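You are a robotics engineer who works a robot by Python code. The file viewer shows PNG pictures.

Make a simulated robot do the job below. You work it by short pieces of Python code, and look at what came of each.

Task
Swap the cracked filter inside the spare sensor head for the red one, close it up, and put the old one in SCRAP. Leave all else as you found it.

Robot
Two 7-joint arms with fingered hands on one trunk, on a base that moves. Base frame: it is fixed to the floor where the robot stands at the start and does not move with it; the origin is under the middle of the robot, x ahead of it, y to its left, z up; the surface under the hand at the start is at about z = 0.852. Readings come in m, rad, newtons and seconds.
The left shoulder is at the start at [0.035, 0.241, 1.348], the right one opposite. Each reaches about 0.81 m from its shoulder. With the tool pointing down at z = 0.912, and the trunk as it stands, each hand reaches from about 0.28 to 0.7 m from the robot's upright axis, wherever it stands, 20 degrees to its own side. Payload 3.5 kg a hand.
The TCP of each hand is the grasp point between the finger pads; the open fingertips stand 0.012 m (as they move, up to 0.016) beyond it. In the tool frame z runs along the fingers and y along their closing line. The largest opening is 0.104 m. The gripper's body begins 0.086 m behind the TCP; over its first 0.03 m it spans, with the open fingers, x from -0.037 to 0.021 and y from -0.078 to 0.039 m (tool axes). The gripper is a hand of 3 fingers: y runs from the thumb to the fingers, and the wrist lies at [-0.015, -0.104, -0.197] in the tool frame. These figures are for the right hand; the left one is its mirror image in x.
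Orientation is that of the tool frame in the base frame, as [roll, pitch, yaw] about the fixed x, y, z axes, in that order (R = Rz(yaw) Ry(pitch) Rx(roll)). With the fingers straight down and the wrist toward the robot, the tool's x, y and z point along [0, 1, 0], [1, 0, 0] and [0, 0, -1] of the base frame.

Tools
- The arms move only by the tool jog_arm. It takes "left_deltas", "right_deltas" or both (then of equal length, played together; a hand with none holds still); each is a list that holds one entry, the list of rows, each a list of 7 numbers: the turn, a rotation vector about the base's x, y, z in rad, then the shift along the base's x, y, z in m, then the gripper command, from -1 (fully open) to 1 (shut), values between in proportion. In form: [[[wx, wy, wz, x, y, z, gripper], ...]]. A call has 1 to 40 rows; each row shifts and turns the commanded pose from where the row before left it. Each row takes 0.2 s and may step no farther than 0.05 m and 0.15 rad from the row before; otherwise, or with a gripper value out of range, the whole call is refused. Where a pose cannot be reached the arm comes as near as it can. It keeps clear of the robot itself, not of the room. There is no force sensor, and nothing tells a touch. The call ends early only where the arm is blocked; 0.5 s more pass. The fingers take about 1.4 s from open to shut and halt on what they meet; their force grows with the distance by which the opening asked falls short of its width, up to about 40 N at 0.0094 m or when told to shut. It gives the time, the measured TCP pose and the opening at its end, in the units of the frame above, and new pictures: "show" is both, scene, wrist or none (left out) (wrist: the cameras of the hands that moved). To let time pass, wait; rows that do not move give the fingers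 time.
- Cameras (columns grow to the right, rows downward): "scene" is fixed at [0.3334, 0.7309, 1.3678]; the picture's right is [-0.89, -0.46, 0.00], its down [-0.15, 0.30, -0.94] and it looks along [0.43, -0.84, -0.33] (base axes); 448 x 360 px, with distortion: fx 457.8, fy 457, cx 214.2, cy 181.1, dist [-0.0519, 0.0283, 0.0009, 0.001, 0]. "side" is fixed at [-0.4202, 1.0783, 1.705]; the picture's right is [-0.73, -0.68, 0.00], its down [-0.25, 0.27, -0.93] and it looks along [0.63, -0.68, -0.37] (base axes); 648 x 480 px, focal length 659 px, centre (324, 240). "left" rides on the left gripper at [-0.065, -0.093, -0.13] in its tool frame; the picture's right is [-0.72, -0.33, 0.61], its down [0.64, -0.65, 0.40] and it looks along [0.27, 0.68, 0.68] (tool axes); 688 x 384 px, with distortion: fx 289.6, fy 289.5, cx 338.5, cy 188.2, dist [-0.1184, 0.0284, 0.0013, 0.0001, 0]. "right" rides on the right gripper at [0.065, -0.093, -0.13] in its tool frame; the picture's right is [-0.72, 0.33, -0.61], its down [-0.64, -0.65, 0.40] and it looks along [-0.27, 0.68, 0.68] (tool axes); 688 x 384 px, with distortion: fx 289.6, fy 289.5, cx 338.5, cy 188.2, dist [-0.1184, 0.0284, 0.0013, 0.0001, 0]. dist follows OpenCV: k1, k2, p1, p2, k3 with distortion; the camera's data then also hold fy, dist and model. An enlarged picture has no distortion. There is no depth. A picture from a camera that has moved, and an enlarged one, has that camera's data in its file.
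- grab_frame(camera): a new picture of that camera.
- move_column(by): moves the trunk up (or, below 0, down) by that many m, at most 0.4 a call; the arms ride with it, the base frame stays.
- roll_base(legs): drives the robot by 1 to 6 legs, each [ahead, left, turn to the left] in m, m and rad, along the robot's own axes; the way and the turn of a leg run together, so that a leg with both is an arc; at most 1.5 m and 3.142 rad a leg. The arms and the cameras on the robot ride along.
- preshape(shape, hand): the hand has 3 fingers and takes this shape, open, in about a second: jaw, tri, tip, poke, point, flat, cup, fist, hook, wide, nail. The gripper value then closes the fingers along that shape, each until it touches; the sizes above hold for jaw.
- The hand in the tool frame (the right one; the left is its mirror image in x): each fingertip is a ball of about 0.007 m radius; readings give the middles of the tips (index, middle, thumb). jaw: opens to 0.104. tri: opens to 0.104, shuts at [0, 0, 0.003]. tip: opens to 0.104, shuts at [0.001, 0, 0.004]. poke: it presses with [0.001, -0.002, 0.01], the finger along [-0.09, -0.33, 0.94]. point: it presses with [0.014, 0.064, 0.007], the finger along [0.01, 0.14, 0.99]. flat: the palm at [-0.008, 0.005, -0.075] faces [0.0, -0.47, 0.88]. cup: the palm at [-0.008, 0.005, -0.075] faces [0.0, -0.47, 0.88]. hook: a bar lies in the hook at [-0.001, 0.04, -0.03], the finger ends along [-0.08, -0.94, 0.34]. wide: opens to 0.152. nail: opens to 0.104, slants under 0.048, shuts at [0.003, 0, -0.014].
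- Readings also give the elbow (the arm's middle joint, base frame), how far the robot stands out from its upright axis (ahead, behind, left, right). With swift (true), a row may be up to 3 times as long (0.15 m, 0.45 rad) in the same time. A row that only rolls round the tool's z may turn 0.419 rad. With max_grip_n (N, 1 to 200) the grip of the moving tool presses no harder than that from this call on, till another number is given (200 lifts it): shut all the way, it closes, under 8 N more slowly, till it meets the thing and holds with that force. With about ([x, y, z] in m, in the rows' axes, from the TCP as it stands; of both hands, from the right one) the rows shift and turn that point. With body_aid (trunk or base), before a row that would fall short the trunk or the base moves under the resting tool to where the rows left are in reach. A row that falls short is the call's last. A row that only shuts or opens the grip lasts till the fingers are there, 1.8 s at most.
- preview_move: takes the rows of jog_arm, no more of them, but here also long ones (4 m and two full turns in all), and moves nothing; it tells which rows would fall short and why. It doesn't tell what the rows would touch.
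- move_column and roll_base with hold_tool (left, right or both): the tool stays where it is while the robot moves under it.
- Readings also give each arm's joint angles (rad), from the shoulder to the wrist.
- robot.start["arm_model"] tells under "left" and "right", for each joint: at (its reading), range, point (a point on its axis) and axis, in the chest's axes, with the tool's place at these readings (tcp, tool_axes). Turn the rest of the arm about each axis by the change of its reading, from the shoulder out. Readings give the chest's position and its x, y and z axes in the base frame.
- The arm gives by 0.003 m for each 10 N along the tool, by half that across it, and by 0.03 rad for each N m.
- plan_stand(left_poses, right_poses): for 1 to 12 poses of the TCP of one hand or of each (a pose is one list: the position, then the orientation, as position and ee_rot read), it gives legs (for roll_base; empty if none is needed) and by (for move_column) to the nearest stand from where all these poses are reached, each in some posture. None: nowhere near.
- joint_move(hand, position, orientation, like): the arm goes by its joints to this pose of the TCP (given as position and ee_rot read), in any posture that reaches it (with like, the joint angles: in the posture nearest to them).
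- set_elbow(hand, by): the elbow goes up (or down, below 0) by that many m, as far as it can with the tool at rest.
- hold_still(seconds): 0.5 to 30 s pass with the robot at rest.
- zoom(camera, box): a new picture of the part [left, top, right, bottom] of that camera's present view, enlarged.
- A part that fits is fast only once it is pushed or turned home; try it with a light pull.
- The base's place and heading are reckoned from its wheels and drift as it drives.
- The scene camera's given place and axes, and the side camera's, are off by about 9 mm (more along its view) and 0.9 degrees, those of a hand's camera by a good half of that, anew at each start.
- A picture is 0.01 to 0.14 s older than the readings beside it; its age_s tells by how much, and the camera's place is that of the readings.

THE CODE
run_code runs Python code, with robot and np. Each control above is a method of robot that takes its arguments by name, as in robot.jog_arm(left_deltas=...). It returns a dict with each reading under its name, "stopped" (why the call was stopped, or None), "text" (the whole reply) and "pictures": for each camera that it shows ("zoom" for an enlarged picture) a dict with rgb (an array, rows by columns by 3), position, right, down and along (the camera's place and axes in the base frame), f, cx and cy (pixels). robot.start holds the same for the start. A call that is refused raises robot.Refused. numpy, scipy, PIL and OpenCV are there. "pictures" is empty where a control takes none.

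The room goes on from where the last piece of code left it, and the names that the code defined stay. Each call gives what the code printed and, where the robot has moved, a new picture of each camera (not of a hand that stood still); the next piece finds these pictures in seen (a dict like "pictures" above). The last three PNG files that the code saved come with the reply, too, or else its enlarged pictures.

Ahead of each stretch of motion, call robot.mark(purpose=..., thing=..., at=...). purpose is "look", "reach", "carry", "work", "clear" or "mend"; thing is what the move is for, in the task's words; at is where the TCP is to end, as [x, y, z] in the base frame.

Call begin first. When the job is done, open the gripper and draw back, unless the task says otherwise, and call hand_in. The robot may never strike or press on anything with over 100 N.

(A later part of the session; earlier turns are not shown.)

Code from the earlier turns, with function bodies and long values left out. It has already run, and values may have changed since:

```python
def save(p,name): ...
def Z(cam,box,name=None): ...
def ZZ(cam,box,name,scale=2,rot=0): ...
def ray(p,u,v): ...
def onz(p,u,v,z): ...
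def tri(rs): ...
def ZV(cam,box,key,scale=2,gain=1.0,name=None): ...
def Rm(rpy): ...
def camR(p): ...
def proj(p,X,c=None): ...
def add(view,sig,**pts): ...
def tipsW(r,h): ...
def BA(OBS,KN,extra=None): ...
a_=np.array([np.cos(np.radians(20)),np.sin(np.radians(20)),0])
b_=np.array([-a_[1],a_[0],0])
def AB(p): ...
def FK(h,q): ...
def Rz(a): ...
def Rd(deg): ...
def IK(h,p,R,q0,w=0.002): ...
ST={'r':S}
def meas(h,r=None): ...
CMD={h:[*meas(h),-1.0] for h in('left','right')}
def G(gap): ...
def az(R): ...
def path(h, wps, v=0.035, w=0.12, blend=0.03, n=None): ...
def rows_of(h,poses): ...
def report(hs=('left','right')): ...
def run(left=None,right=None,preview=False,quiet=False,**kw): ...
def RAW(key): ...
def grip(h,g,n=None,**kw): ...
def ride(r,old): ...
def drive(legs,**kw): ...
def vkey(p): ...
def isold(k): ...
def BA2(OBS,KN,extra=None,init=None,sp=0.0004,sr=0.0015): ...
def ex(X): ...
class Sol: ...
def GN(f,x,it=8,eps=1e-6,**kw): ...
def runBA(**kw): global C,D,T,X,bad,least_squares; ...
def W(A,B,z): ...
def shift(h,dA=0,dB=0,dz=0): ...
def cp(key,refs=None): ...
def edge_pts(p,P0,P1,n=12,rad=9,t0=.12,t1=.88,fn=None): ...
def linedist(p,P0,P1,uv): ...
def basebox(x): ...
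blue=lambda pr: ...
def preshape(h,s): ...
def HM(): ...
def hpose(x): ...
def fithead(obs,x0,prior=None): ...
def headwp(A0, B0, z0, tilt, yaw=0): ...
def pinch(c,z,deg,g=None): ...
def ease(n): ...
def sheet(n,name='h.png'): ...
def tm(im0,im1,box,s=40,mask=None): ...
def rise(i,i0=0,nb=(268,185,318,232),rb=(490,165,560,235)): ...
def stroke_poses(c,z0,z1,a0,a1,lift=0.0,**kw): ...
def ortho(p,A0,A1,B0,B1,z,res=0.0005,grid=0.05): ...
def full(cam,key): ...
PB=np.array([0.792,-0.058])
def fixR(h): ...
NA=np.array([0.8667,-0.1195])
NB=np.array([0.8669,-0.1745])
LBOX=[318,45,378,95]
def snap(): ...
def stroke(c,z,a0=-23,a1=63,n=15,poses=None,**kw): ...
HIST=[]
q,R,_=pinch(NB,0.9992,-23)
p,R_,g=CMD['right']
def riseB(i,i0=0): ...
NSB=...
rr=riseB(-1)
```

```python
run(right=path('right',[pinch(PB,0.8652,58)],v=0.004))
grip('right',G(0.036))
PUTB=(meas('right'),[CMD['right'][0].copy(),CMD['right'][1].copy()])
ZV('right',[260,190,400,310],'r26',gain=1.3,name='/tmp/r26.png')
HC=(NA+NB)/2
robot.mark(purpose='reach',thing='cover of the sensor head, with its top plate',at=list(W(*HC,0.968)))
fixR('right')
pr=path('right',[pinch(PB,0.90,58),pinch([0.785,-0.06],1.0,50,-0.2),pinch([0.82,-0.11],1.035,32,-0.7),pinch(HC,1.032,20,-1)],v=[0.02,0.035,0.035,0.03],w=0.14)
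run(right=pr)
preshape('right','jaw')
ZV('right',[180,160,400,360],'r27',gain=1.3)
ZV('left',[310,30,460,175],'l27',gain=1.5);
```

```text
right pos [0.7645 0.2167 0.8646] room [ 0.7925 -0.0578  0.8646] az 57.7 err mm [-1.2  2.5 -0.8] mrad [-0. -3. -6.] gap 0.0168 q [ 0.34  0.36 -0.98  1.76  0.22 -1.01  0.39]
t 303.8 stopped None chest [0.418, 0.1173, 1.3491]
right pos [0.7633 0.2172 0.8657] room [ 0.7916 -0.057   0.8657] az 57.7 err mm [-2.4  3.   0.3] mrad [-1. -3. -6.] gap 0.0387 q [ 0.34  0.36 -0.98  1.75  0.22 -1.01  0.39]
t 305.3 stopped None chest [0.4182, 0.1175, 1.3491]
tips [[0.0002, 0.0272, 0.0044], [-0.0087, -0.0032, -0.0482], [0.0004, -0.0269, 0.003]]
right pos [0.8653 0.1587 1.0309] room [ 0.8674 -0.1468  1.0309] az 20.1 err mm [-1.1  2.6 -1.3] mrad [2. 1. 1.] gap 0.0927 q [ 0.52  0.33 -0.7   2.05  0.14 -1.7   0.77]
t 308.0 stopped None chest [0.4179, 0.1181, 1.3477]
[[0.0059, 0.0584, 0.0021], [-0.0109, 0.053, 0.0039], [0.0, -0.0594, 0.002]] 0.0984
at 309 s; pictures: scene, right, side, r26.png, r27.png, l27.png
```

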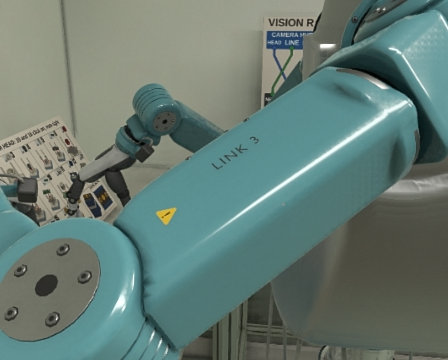

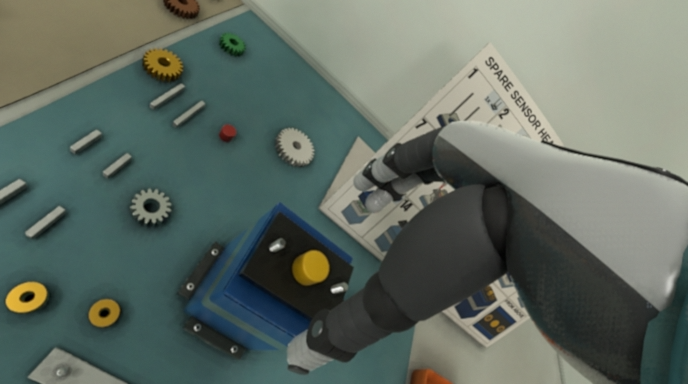

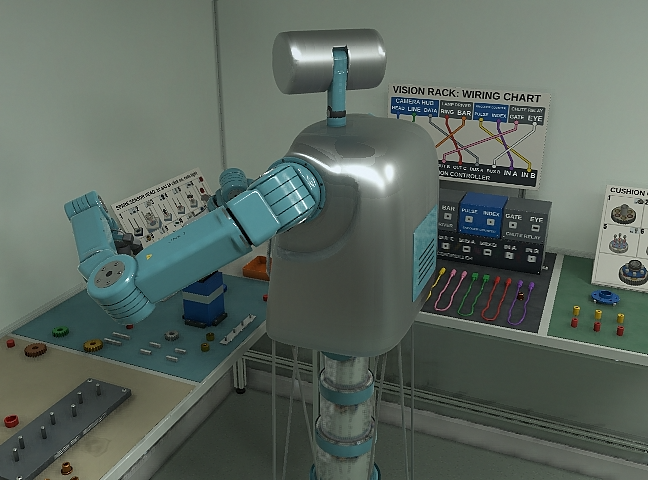

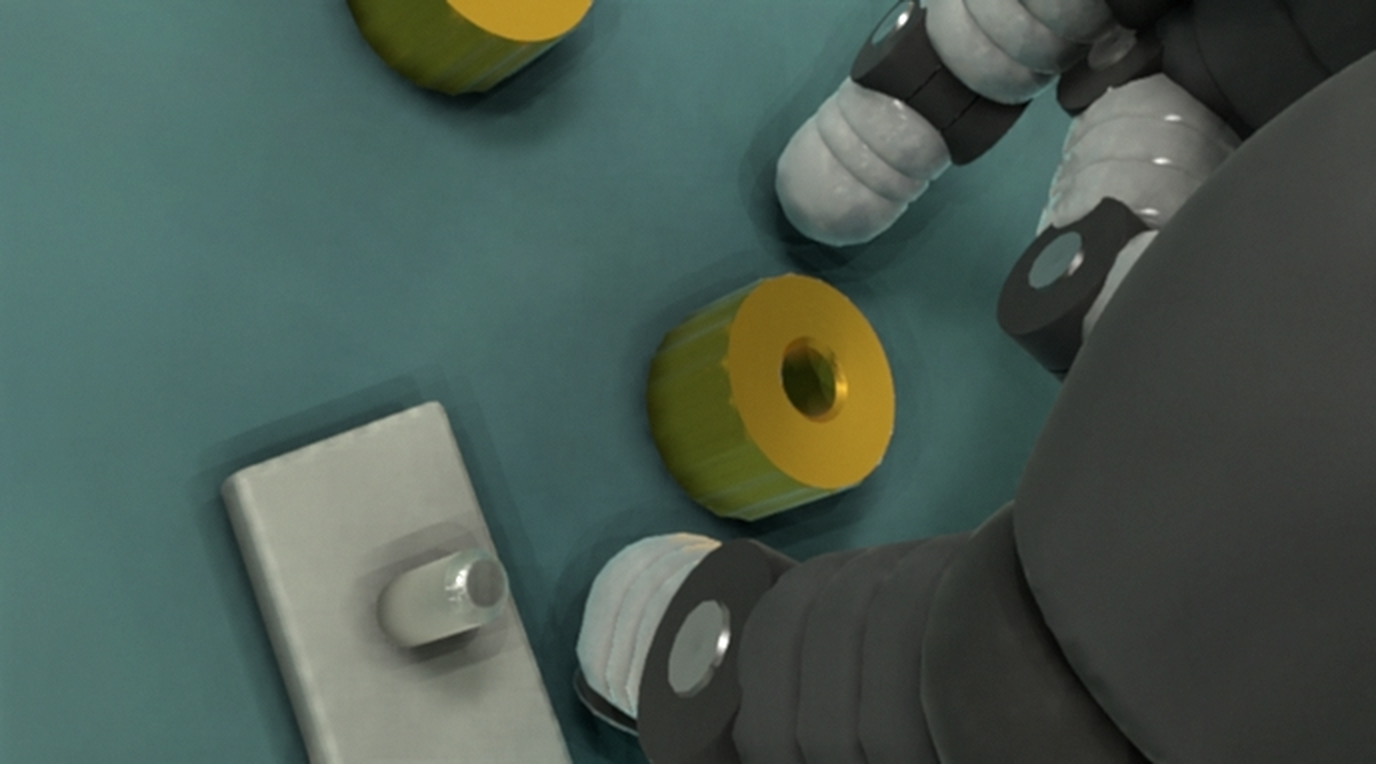

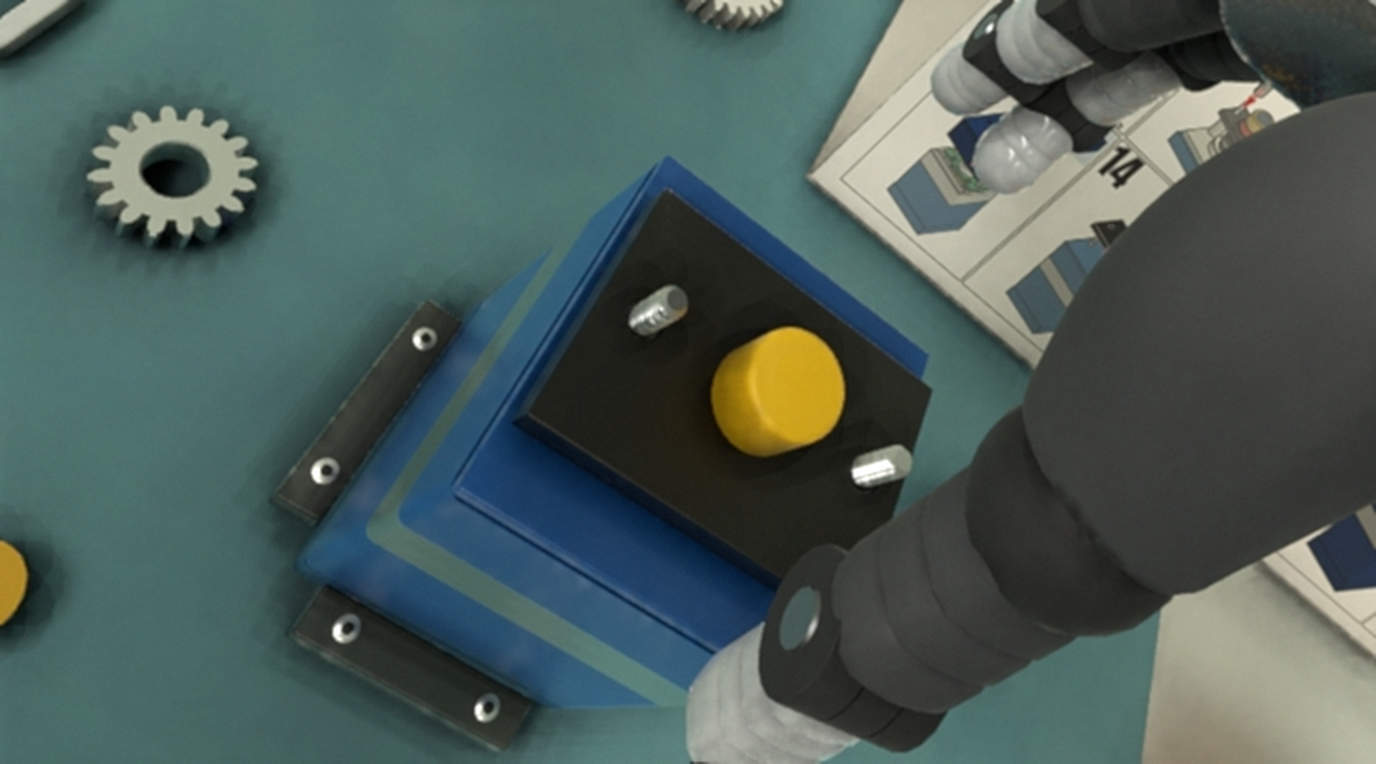

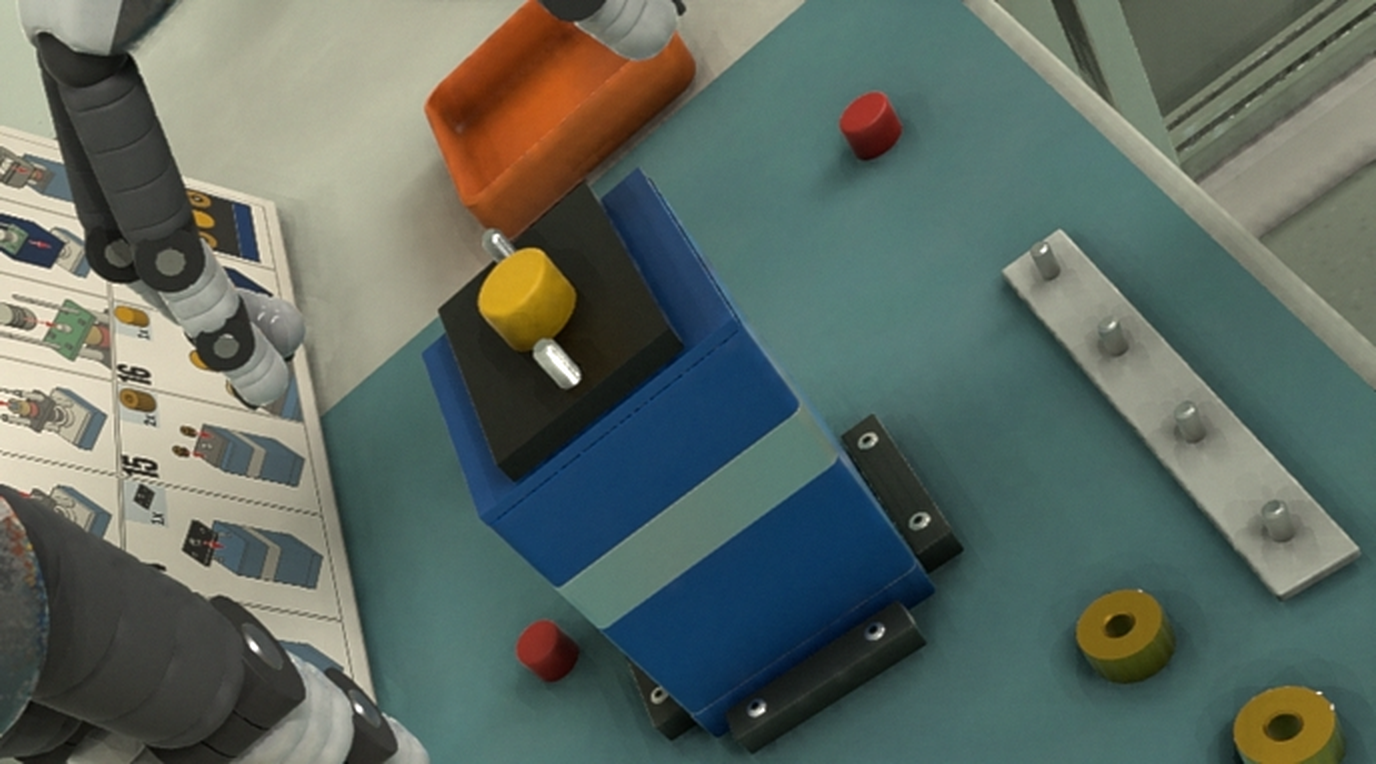

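```python
pR=cp('r27',dict(nL1=(424,338),nL2=(324,470),nF2=(346,628),nF1=(487,707))); pL=cp('l27',dict(nL1=(756,707),nL2=(874,631),nF2=(919,520),nF1=(867,439)))
x=fithead([(pL,dict(pBL=(498,467),pFL=(668,329),pBR=(438,309),cBL=(477,513),cFL=(733,320),cFR=(640,169),cBR=(421,352))),
 (pR,dict(pBL=(668,191),pFL=(527,415),pBR=(932,389),cBL=(667,156),cFL=(459,487),cBR=(928,355)))],np.array([.8674,-.148,.853,0,0,0]),np.array([1,1,.0005,.001,.001,1]))
HYAW=20+np.degrees(x[5]); print(HYAW)
HC=np.array([x[0],x[1]])
run(right=path('right',[pinch(HC,0.9685,HYAW,-0.8)],v=0.02))
grip('right',1,10)
COVGRAB=(meas('right'),[CMD['right'][0].copy(),CMD['right'][1].copy()],ST['r']['right_fingertips'])
ZV('right',[200,130,450,350],'r28',gain=1.3)
robot.mark(purpose='carry',thing='cover of the sensor head, with its top plate',at=list(W(0.83,-0.352,0.873)))
run(right=path('right',[(shift('right',0,0,0.012),None,None)],v=0.004))
ZV('right',[200,130,450,350],'r29',gain=1.3)
ZV('left',[310,30,460,175],'l29',gain=1.5);
```

```text
r27 refit [-0.0003  0.0007 -0.0003  0.0003  0.0001  0.0001] 0.5
l27 refit [-0.0004  0.0008  0.0003  0.0002  0.0001 -0.    ] 0.6
head [ 0.867  -0.1482  0.8528  0.     -0.0002  0.0136] rms 0.6 sd [0.0002 0.0003 0.0003 0.001  0.001  0.0034]
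20.776929663362267
right pos [0.8652 0.1593 0.9677] room [ 0.8675 -0.1462  0.9677] az 20.7 err mm [-1.8  4.3 -1. ] mrad [ 0.  2. -1.] gap 0.0924 q [ 0.42  0.35 -0.74  1.93  0.07 -1.5   0.78]
t 310.8 stopped None chest [0.4179, 0.1182, 1.3477]
right pos [0.8649 0.1592 0.968 ] room [ 0.8672 -0.1462  0.968 ] az 20.7 err mm [-2.1  4.2 -0.7] mrad [ 0.  2. -1.] gap 0.0743 q [ 0.42  0.35 -0.73  1.93  0.07 -1.5   0.78]
t 312.1 stopped None chest [0.4178, 0.118, 1.3477]
tips [[0.0062, 0.0434, 0.0044], [-0.0114, 0.0444, 0.004], [-0.0002, -0.0444, 0.003]]
right pos [0.8658 0.1597 0.9798] room [ 0.8682 -0.1461  0.9798] az 20.7 err mm [-1.2  4.7 -0.9] mrad [ 0.  2. -1.] gap 0.0739 q [ 0.43  0.35 -0.72  1.96  0.09 -1.54  0.78]
t 313.4 stopped None chest [0.4181, 0.1182, 1.3477]
at 313 s; pictures: scene, right, side, r28.png, r29.png, l29.png
```

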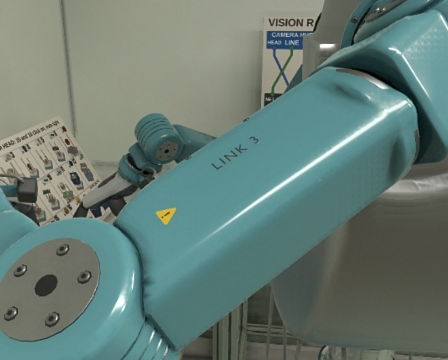

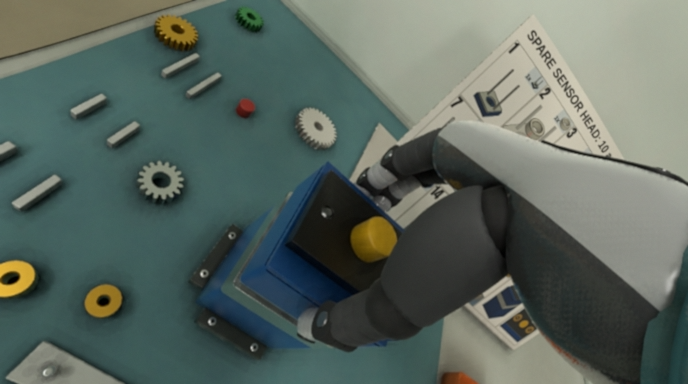

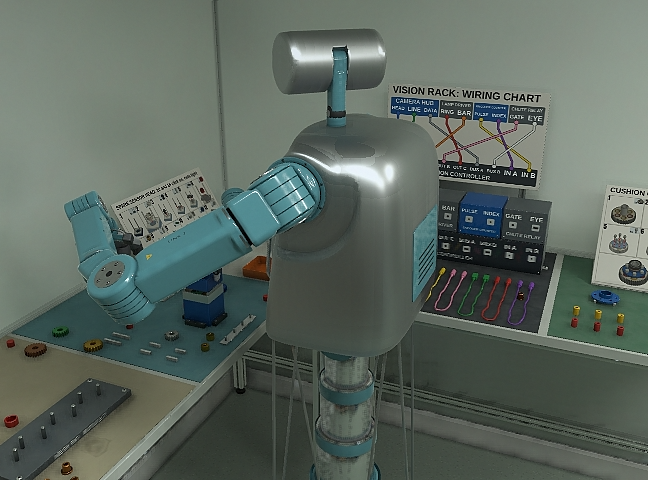

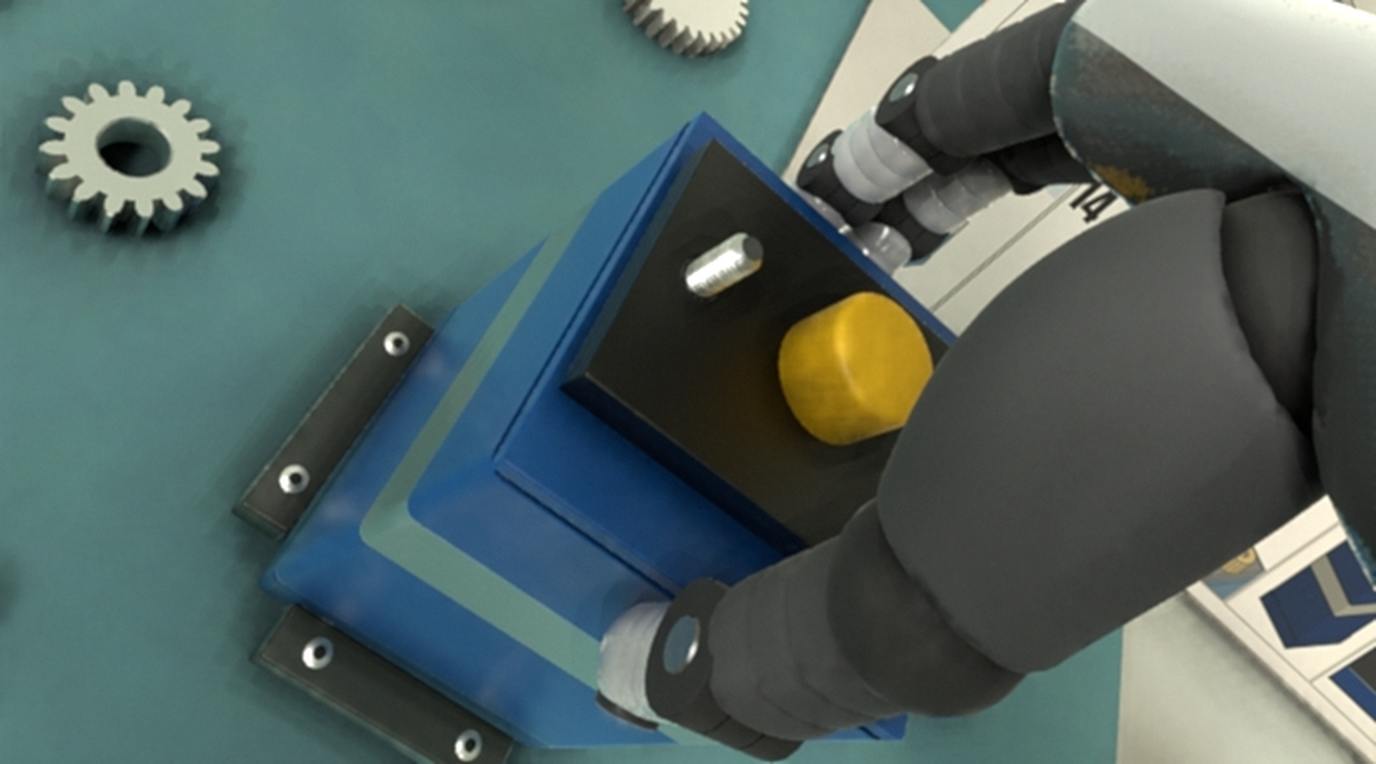

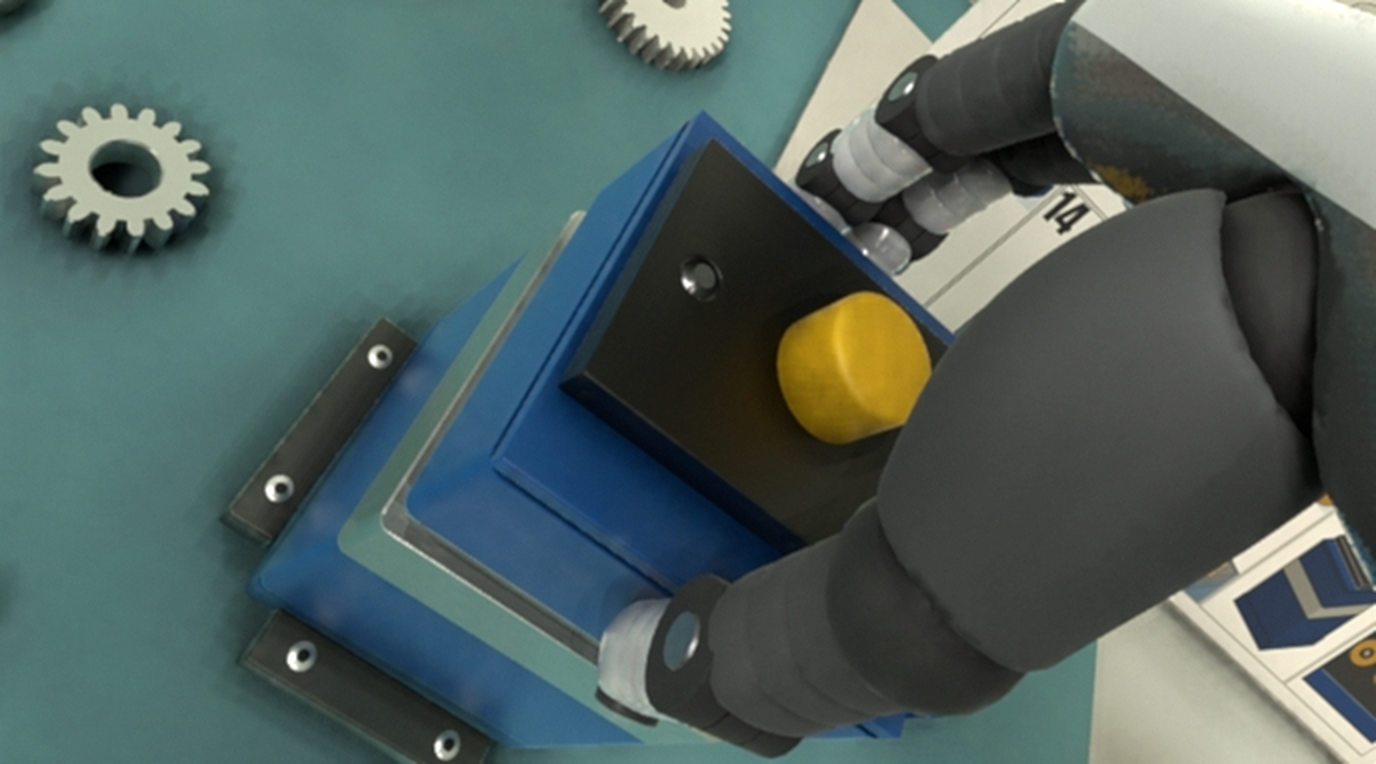

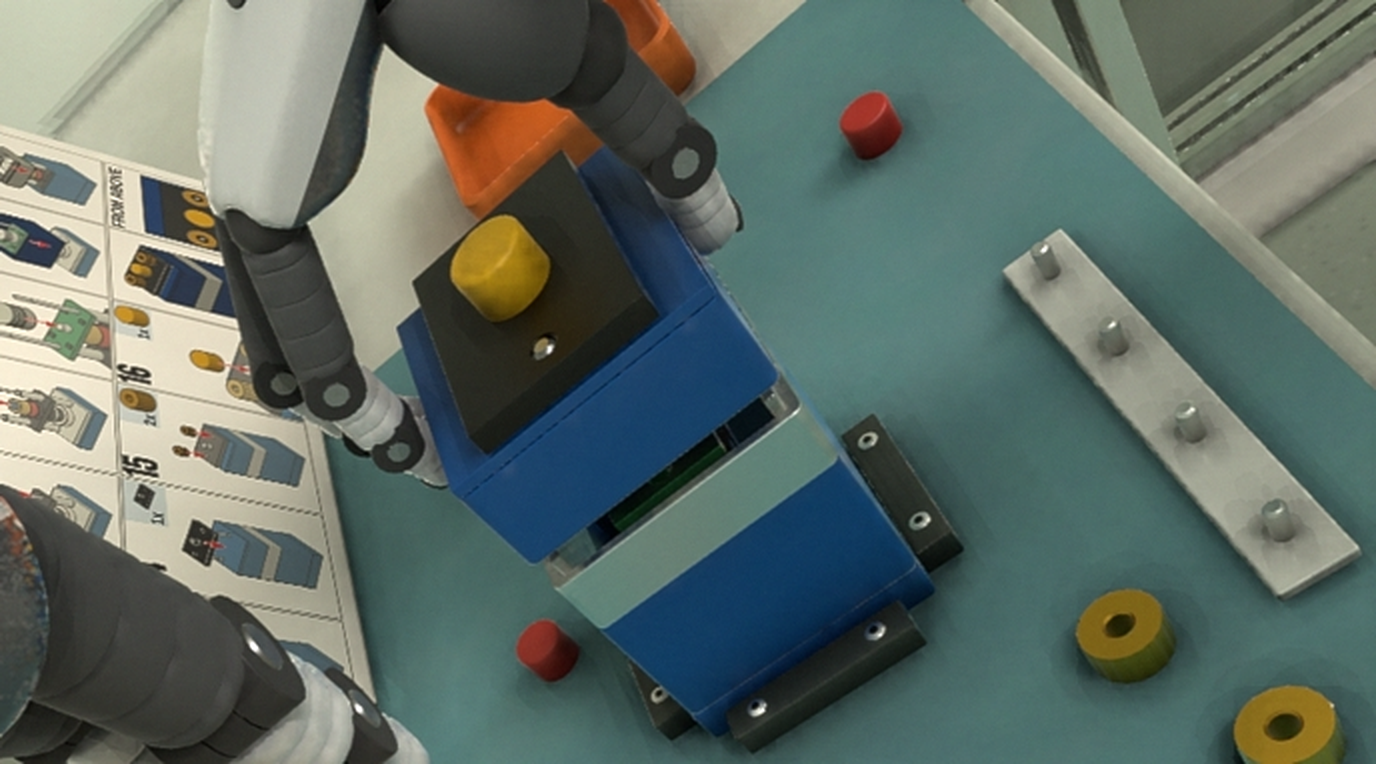

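```python
COV12=meas('right')
run(right=path('right',[(shift('right',0,0,0.012),None,None),(shift('right',0,0,0.058),None,None)],v=[0.005,0.015]))
ZV('right',[180,140,430,360],'r30',gain=1.3)
ZV('left',[290,10,440,150],'l30',gain=1.6);
```

```text
right pos [0.8658 0.16   1.0371] room [ 0.8683 -0.1458  1.0371] az 20.7 err mm [-1.2  5.  -1.6] mrad [ 0.  2. -1.] gap 0.0739 q [ 0.52  0.32 -0.68  2.06  0.14 -1.72  0.74]
t 315.3 stopped None chest [0.4181, 0.1181, 1.3477]
at 315 s; pictures: scene, right, side, r30.png, l30.png
```

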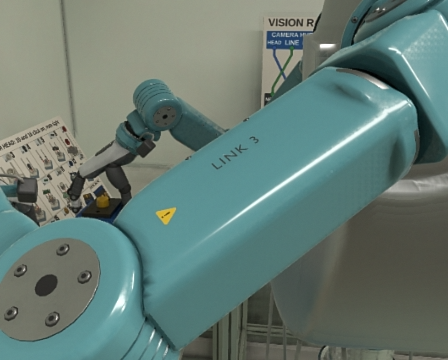

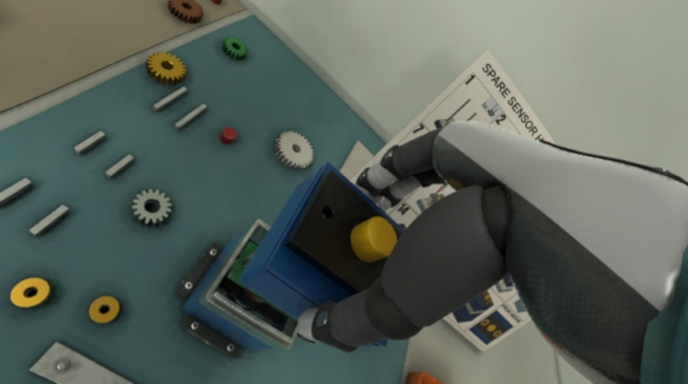

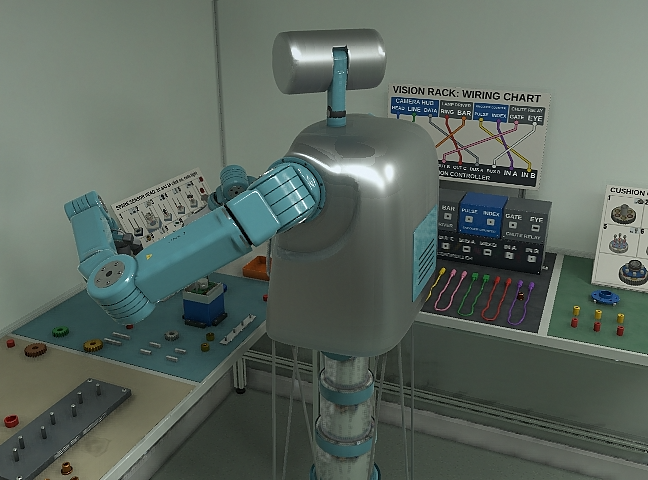

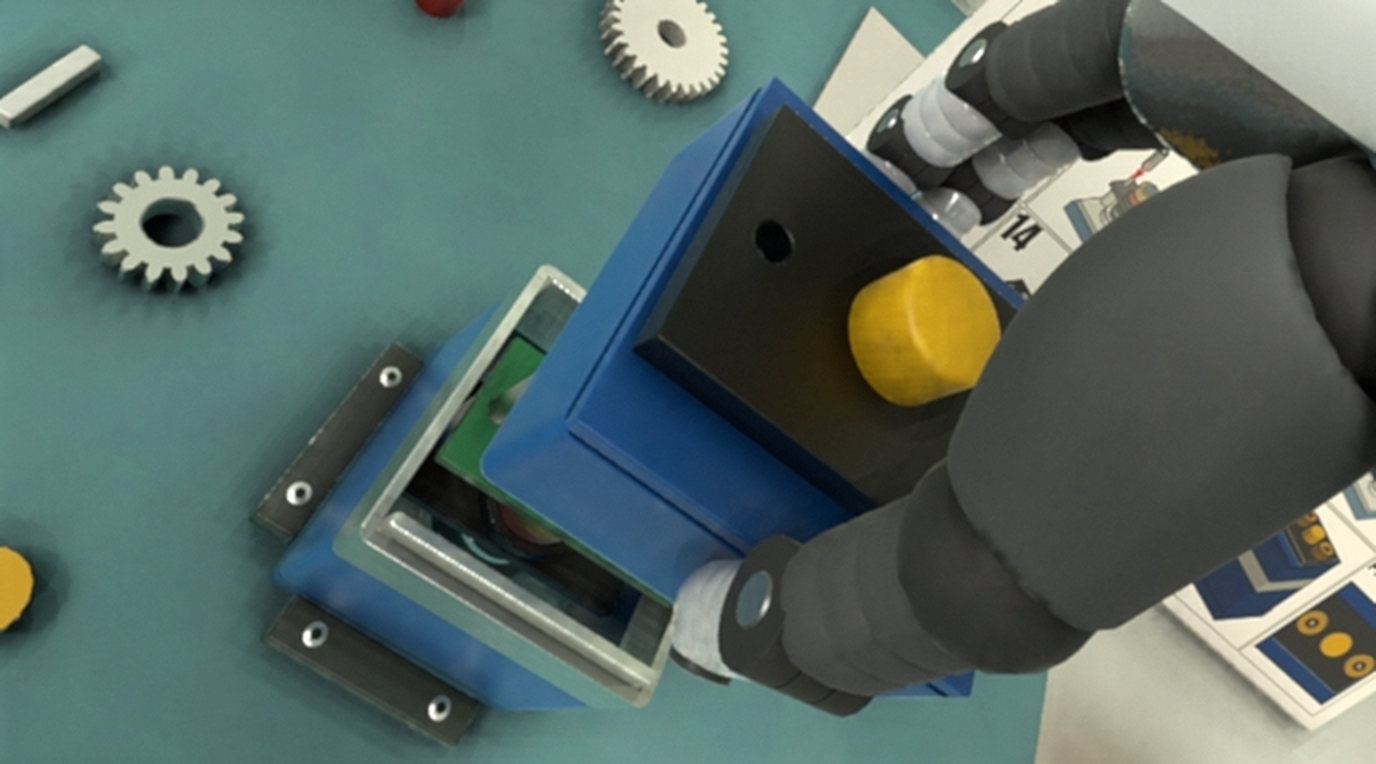

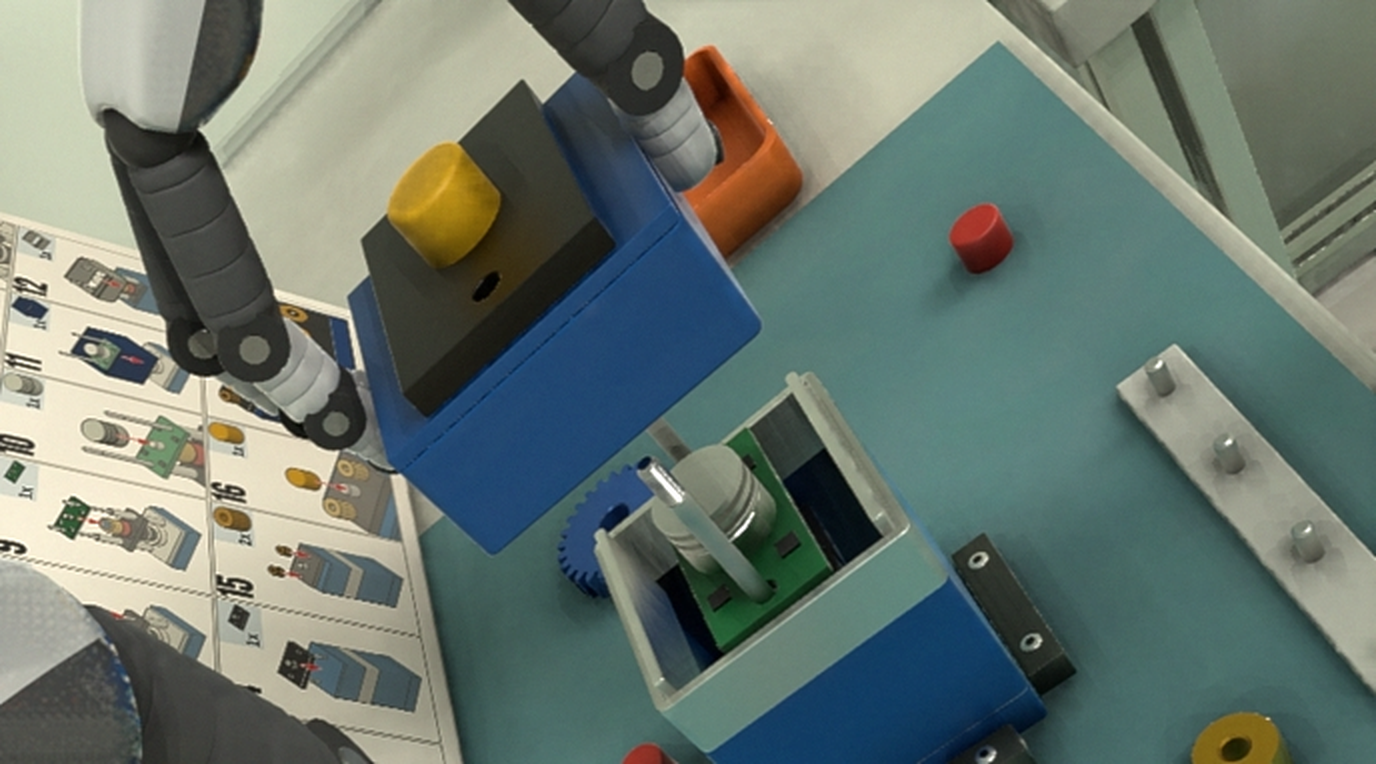

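```python
pL=cp('l30',dict(nF1=(978,559),nF2=(1031,640),rc1=(975,224),pg1=(1155,365),pg2=(1223,443),pg3=(1303,532)))
def onB(p,u,v,B):
    o,d=ray(p,u,v); return o+d*(B-o@b_)/(d@b_)
def onA(p,u,v,A):
    o,d=ray(p,u,v); return o+d*(A-o@a_)/(d@a_)
Bl=-0.148+0.0383
print('cover bottom edge',AB(onB(pL,625,445,Bl)),'band top',AB(onB(pL,790,612,Bl)),'band bottom',AB(onB(pL,830,665,Bl)))
PCOV=np.array([0.828,-0.350])
COVUP=meas('right')
run(right=path('right',[pinch([0.85,-0.26],1.035,HYAW),pinch([0.832,-0.34],0.99,HYAW),pinch(PCOV,0.93,HYAW),pinch(PCOV,0.882,HYAW)],v=[0.025,0.025,0.025,0.018]))
ZV('right',[150,130,450,370],'r31',gain=1.3)
ZV('left',[330,0,460,130],'l31',gain=1.6);
```

```text
l30 refit [-0.0001  0.001  -0.0004  0.0002 -0.     -0.0002] 1.6
cover bottom edge [ 0.8651 -0.1097  1.0128] band top [ 0.8624 -0.1097  0.9447] band bottom [ 0.8638 -0.1097  0.9215]
right pos [ 0.8975 -0.0448  0.8802] room [ 0.8281 -0.3491  0.8802] az 20.7 err mm [-1.9  3.1 -2. ] mrad [ 0.  2. -1.] gap 0.0733 q [-0.01  0.74 -0.34  1.86  0.34 -0.94  0.55]
t 318.8 stopped None chest [0.4181, 0.1181, 1.3481]
at 319 s; pictures: scene, right, side, r31.png, l31.png
```

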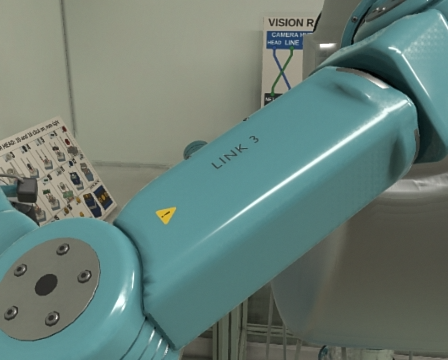

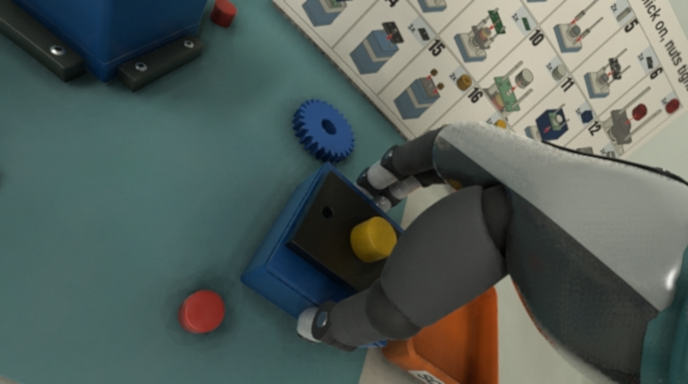

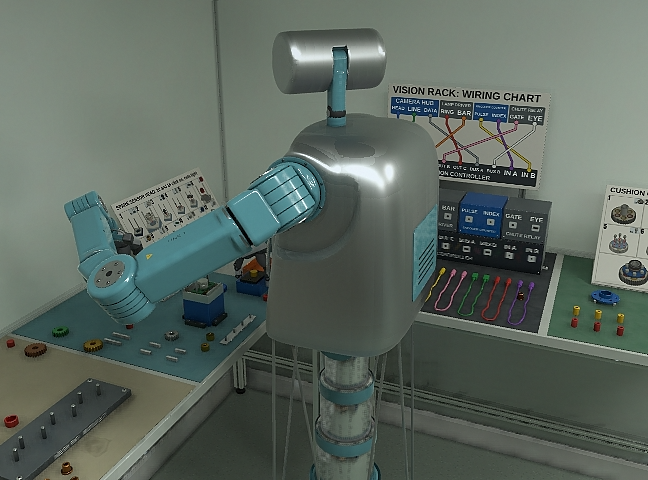

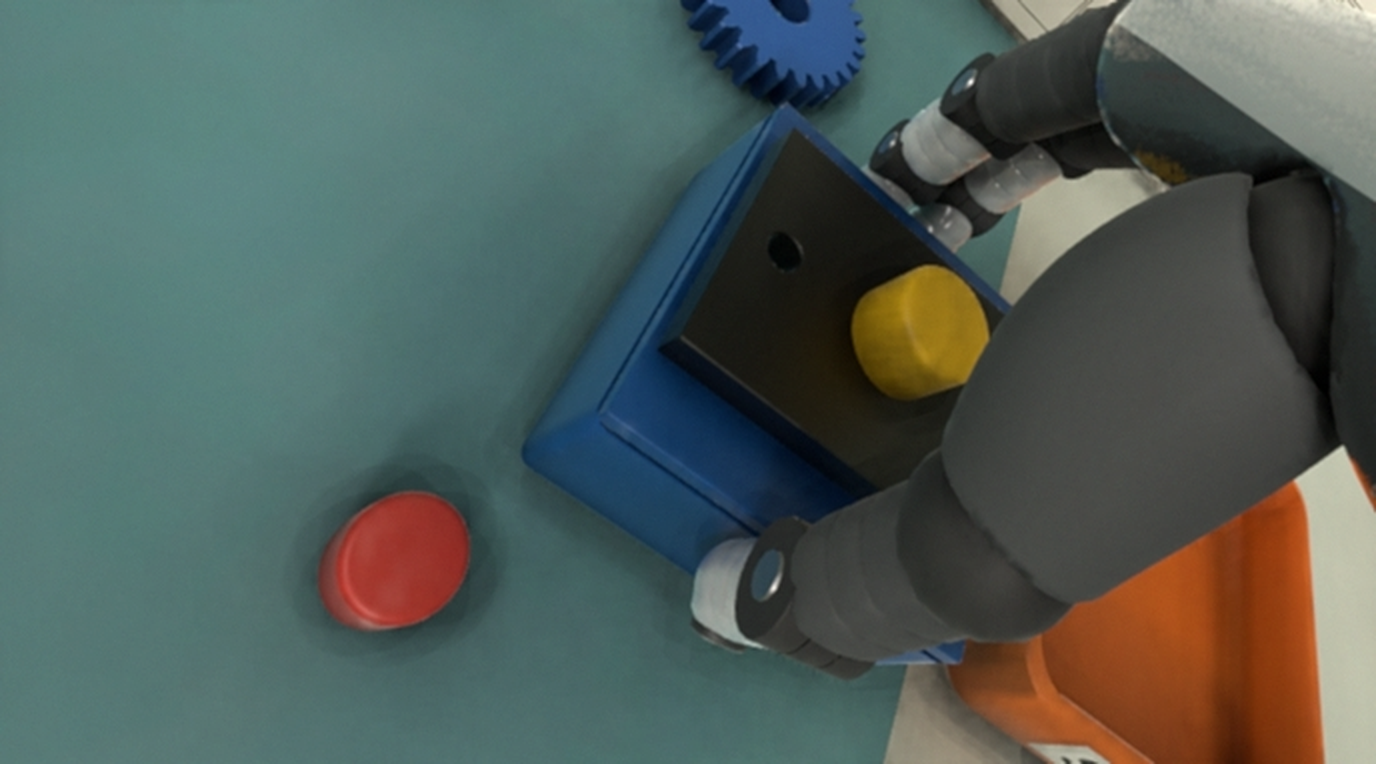

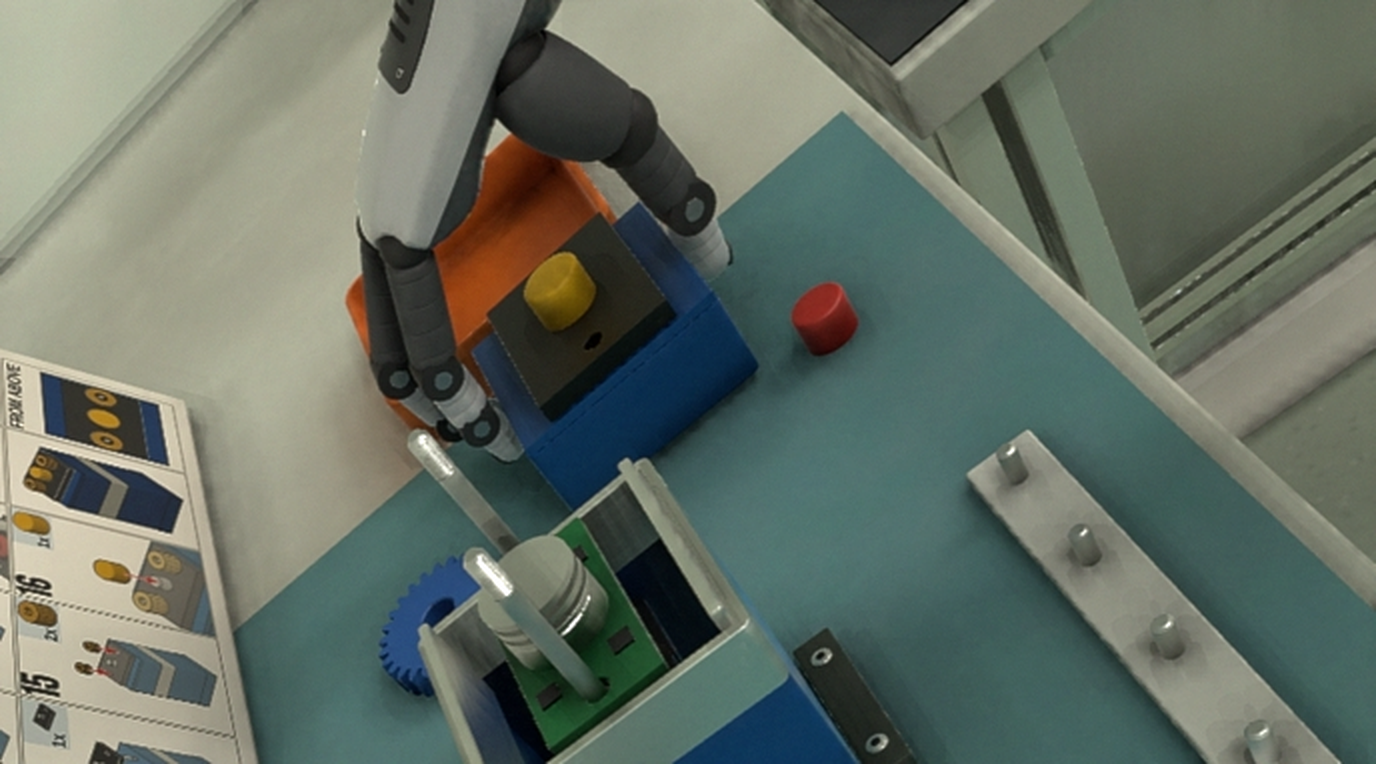

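```python
run(right=path('right',[(shift('right',0,0,-0.0032),None,None)],v=0.002))
COVPUT=(meas('right'),[CMD['right'][0].copy(),CMD['right'][1].copy()])
grip('right',-0.8)
ZV('right',[200,130,450,350],'r32',gain=1.3)
robot.mark(purpose='reach',thing='band of the sensor head',at=list(W(*HC,0.937)))
run(right=path('right',[(shift('right',0,0,0.05),None,None),pinch([0.835,-0.31],1.0,HYAW),pinch([0.86,-0.22],1.022,HYAW),pinch(HC,1.015,HYAW),pinch(HC,0.995,HYAW)],v=[0.02,0.035,0.035,0.03,0.02]))
ZV('right',[190,170,400,350],'r33',gain=1.3)
ZV('left',[325,55,440,160],'l33',gain=1.7);
```

```text
right pos [ 0.8973 -0.0438  0.8784] room [ 0.8282 -0.3481  0.8784] az 20.6 err mm [-2.1  4.1 -0.6] mrad [ 0.  2. -3.] gap 0.0733 q [-0.01  0.73 -0.35  1.85  0.34 -0.93  0.54]
t 320.0 stopped None chest [0.418, 0.118, 1.3482]
right pos [ 0.8974 -0.0441  0.8785] room [ 0.8282 -0.3484  0.8785] az 20.7 err mm [-2.   3.8 -0.5] mrad [ 0.  2. -1.] gap 0.0928 q [-0.01  0.73 -0.35  1.85  0.34 -0.93  0.54]
t 321.2 stopped None chest [0.4179, 0.1181, 1.3481]
tips [[0.006, 0.0536, 0.004], [-0.0112, 0.0542, 0.0039], [-0.0003, -0.0546, 0.0032]]
right pos [0.866  0.1583 0.9941] room [ 0.8679 -0.1474  0.9941] az 20.6 err mm [-1.   3.3 -1.1] mrad [-1. -1. -3.] gap 0.093 q [ 0.43  0.32 -0.69  1.99  0.08 -1.58  0.74]
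t 324.2 stopped None chest [0.4179, 0.1182, 1.3481]
at 324 s; pictures: scene, right, side, r32.png, r33.png, l33.png
```

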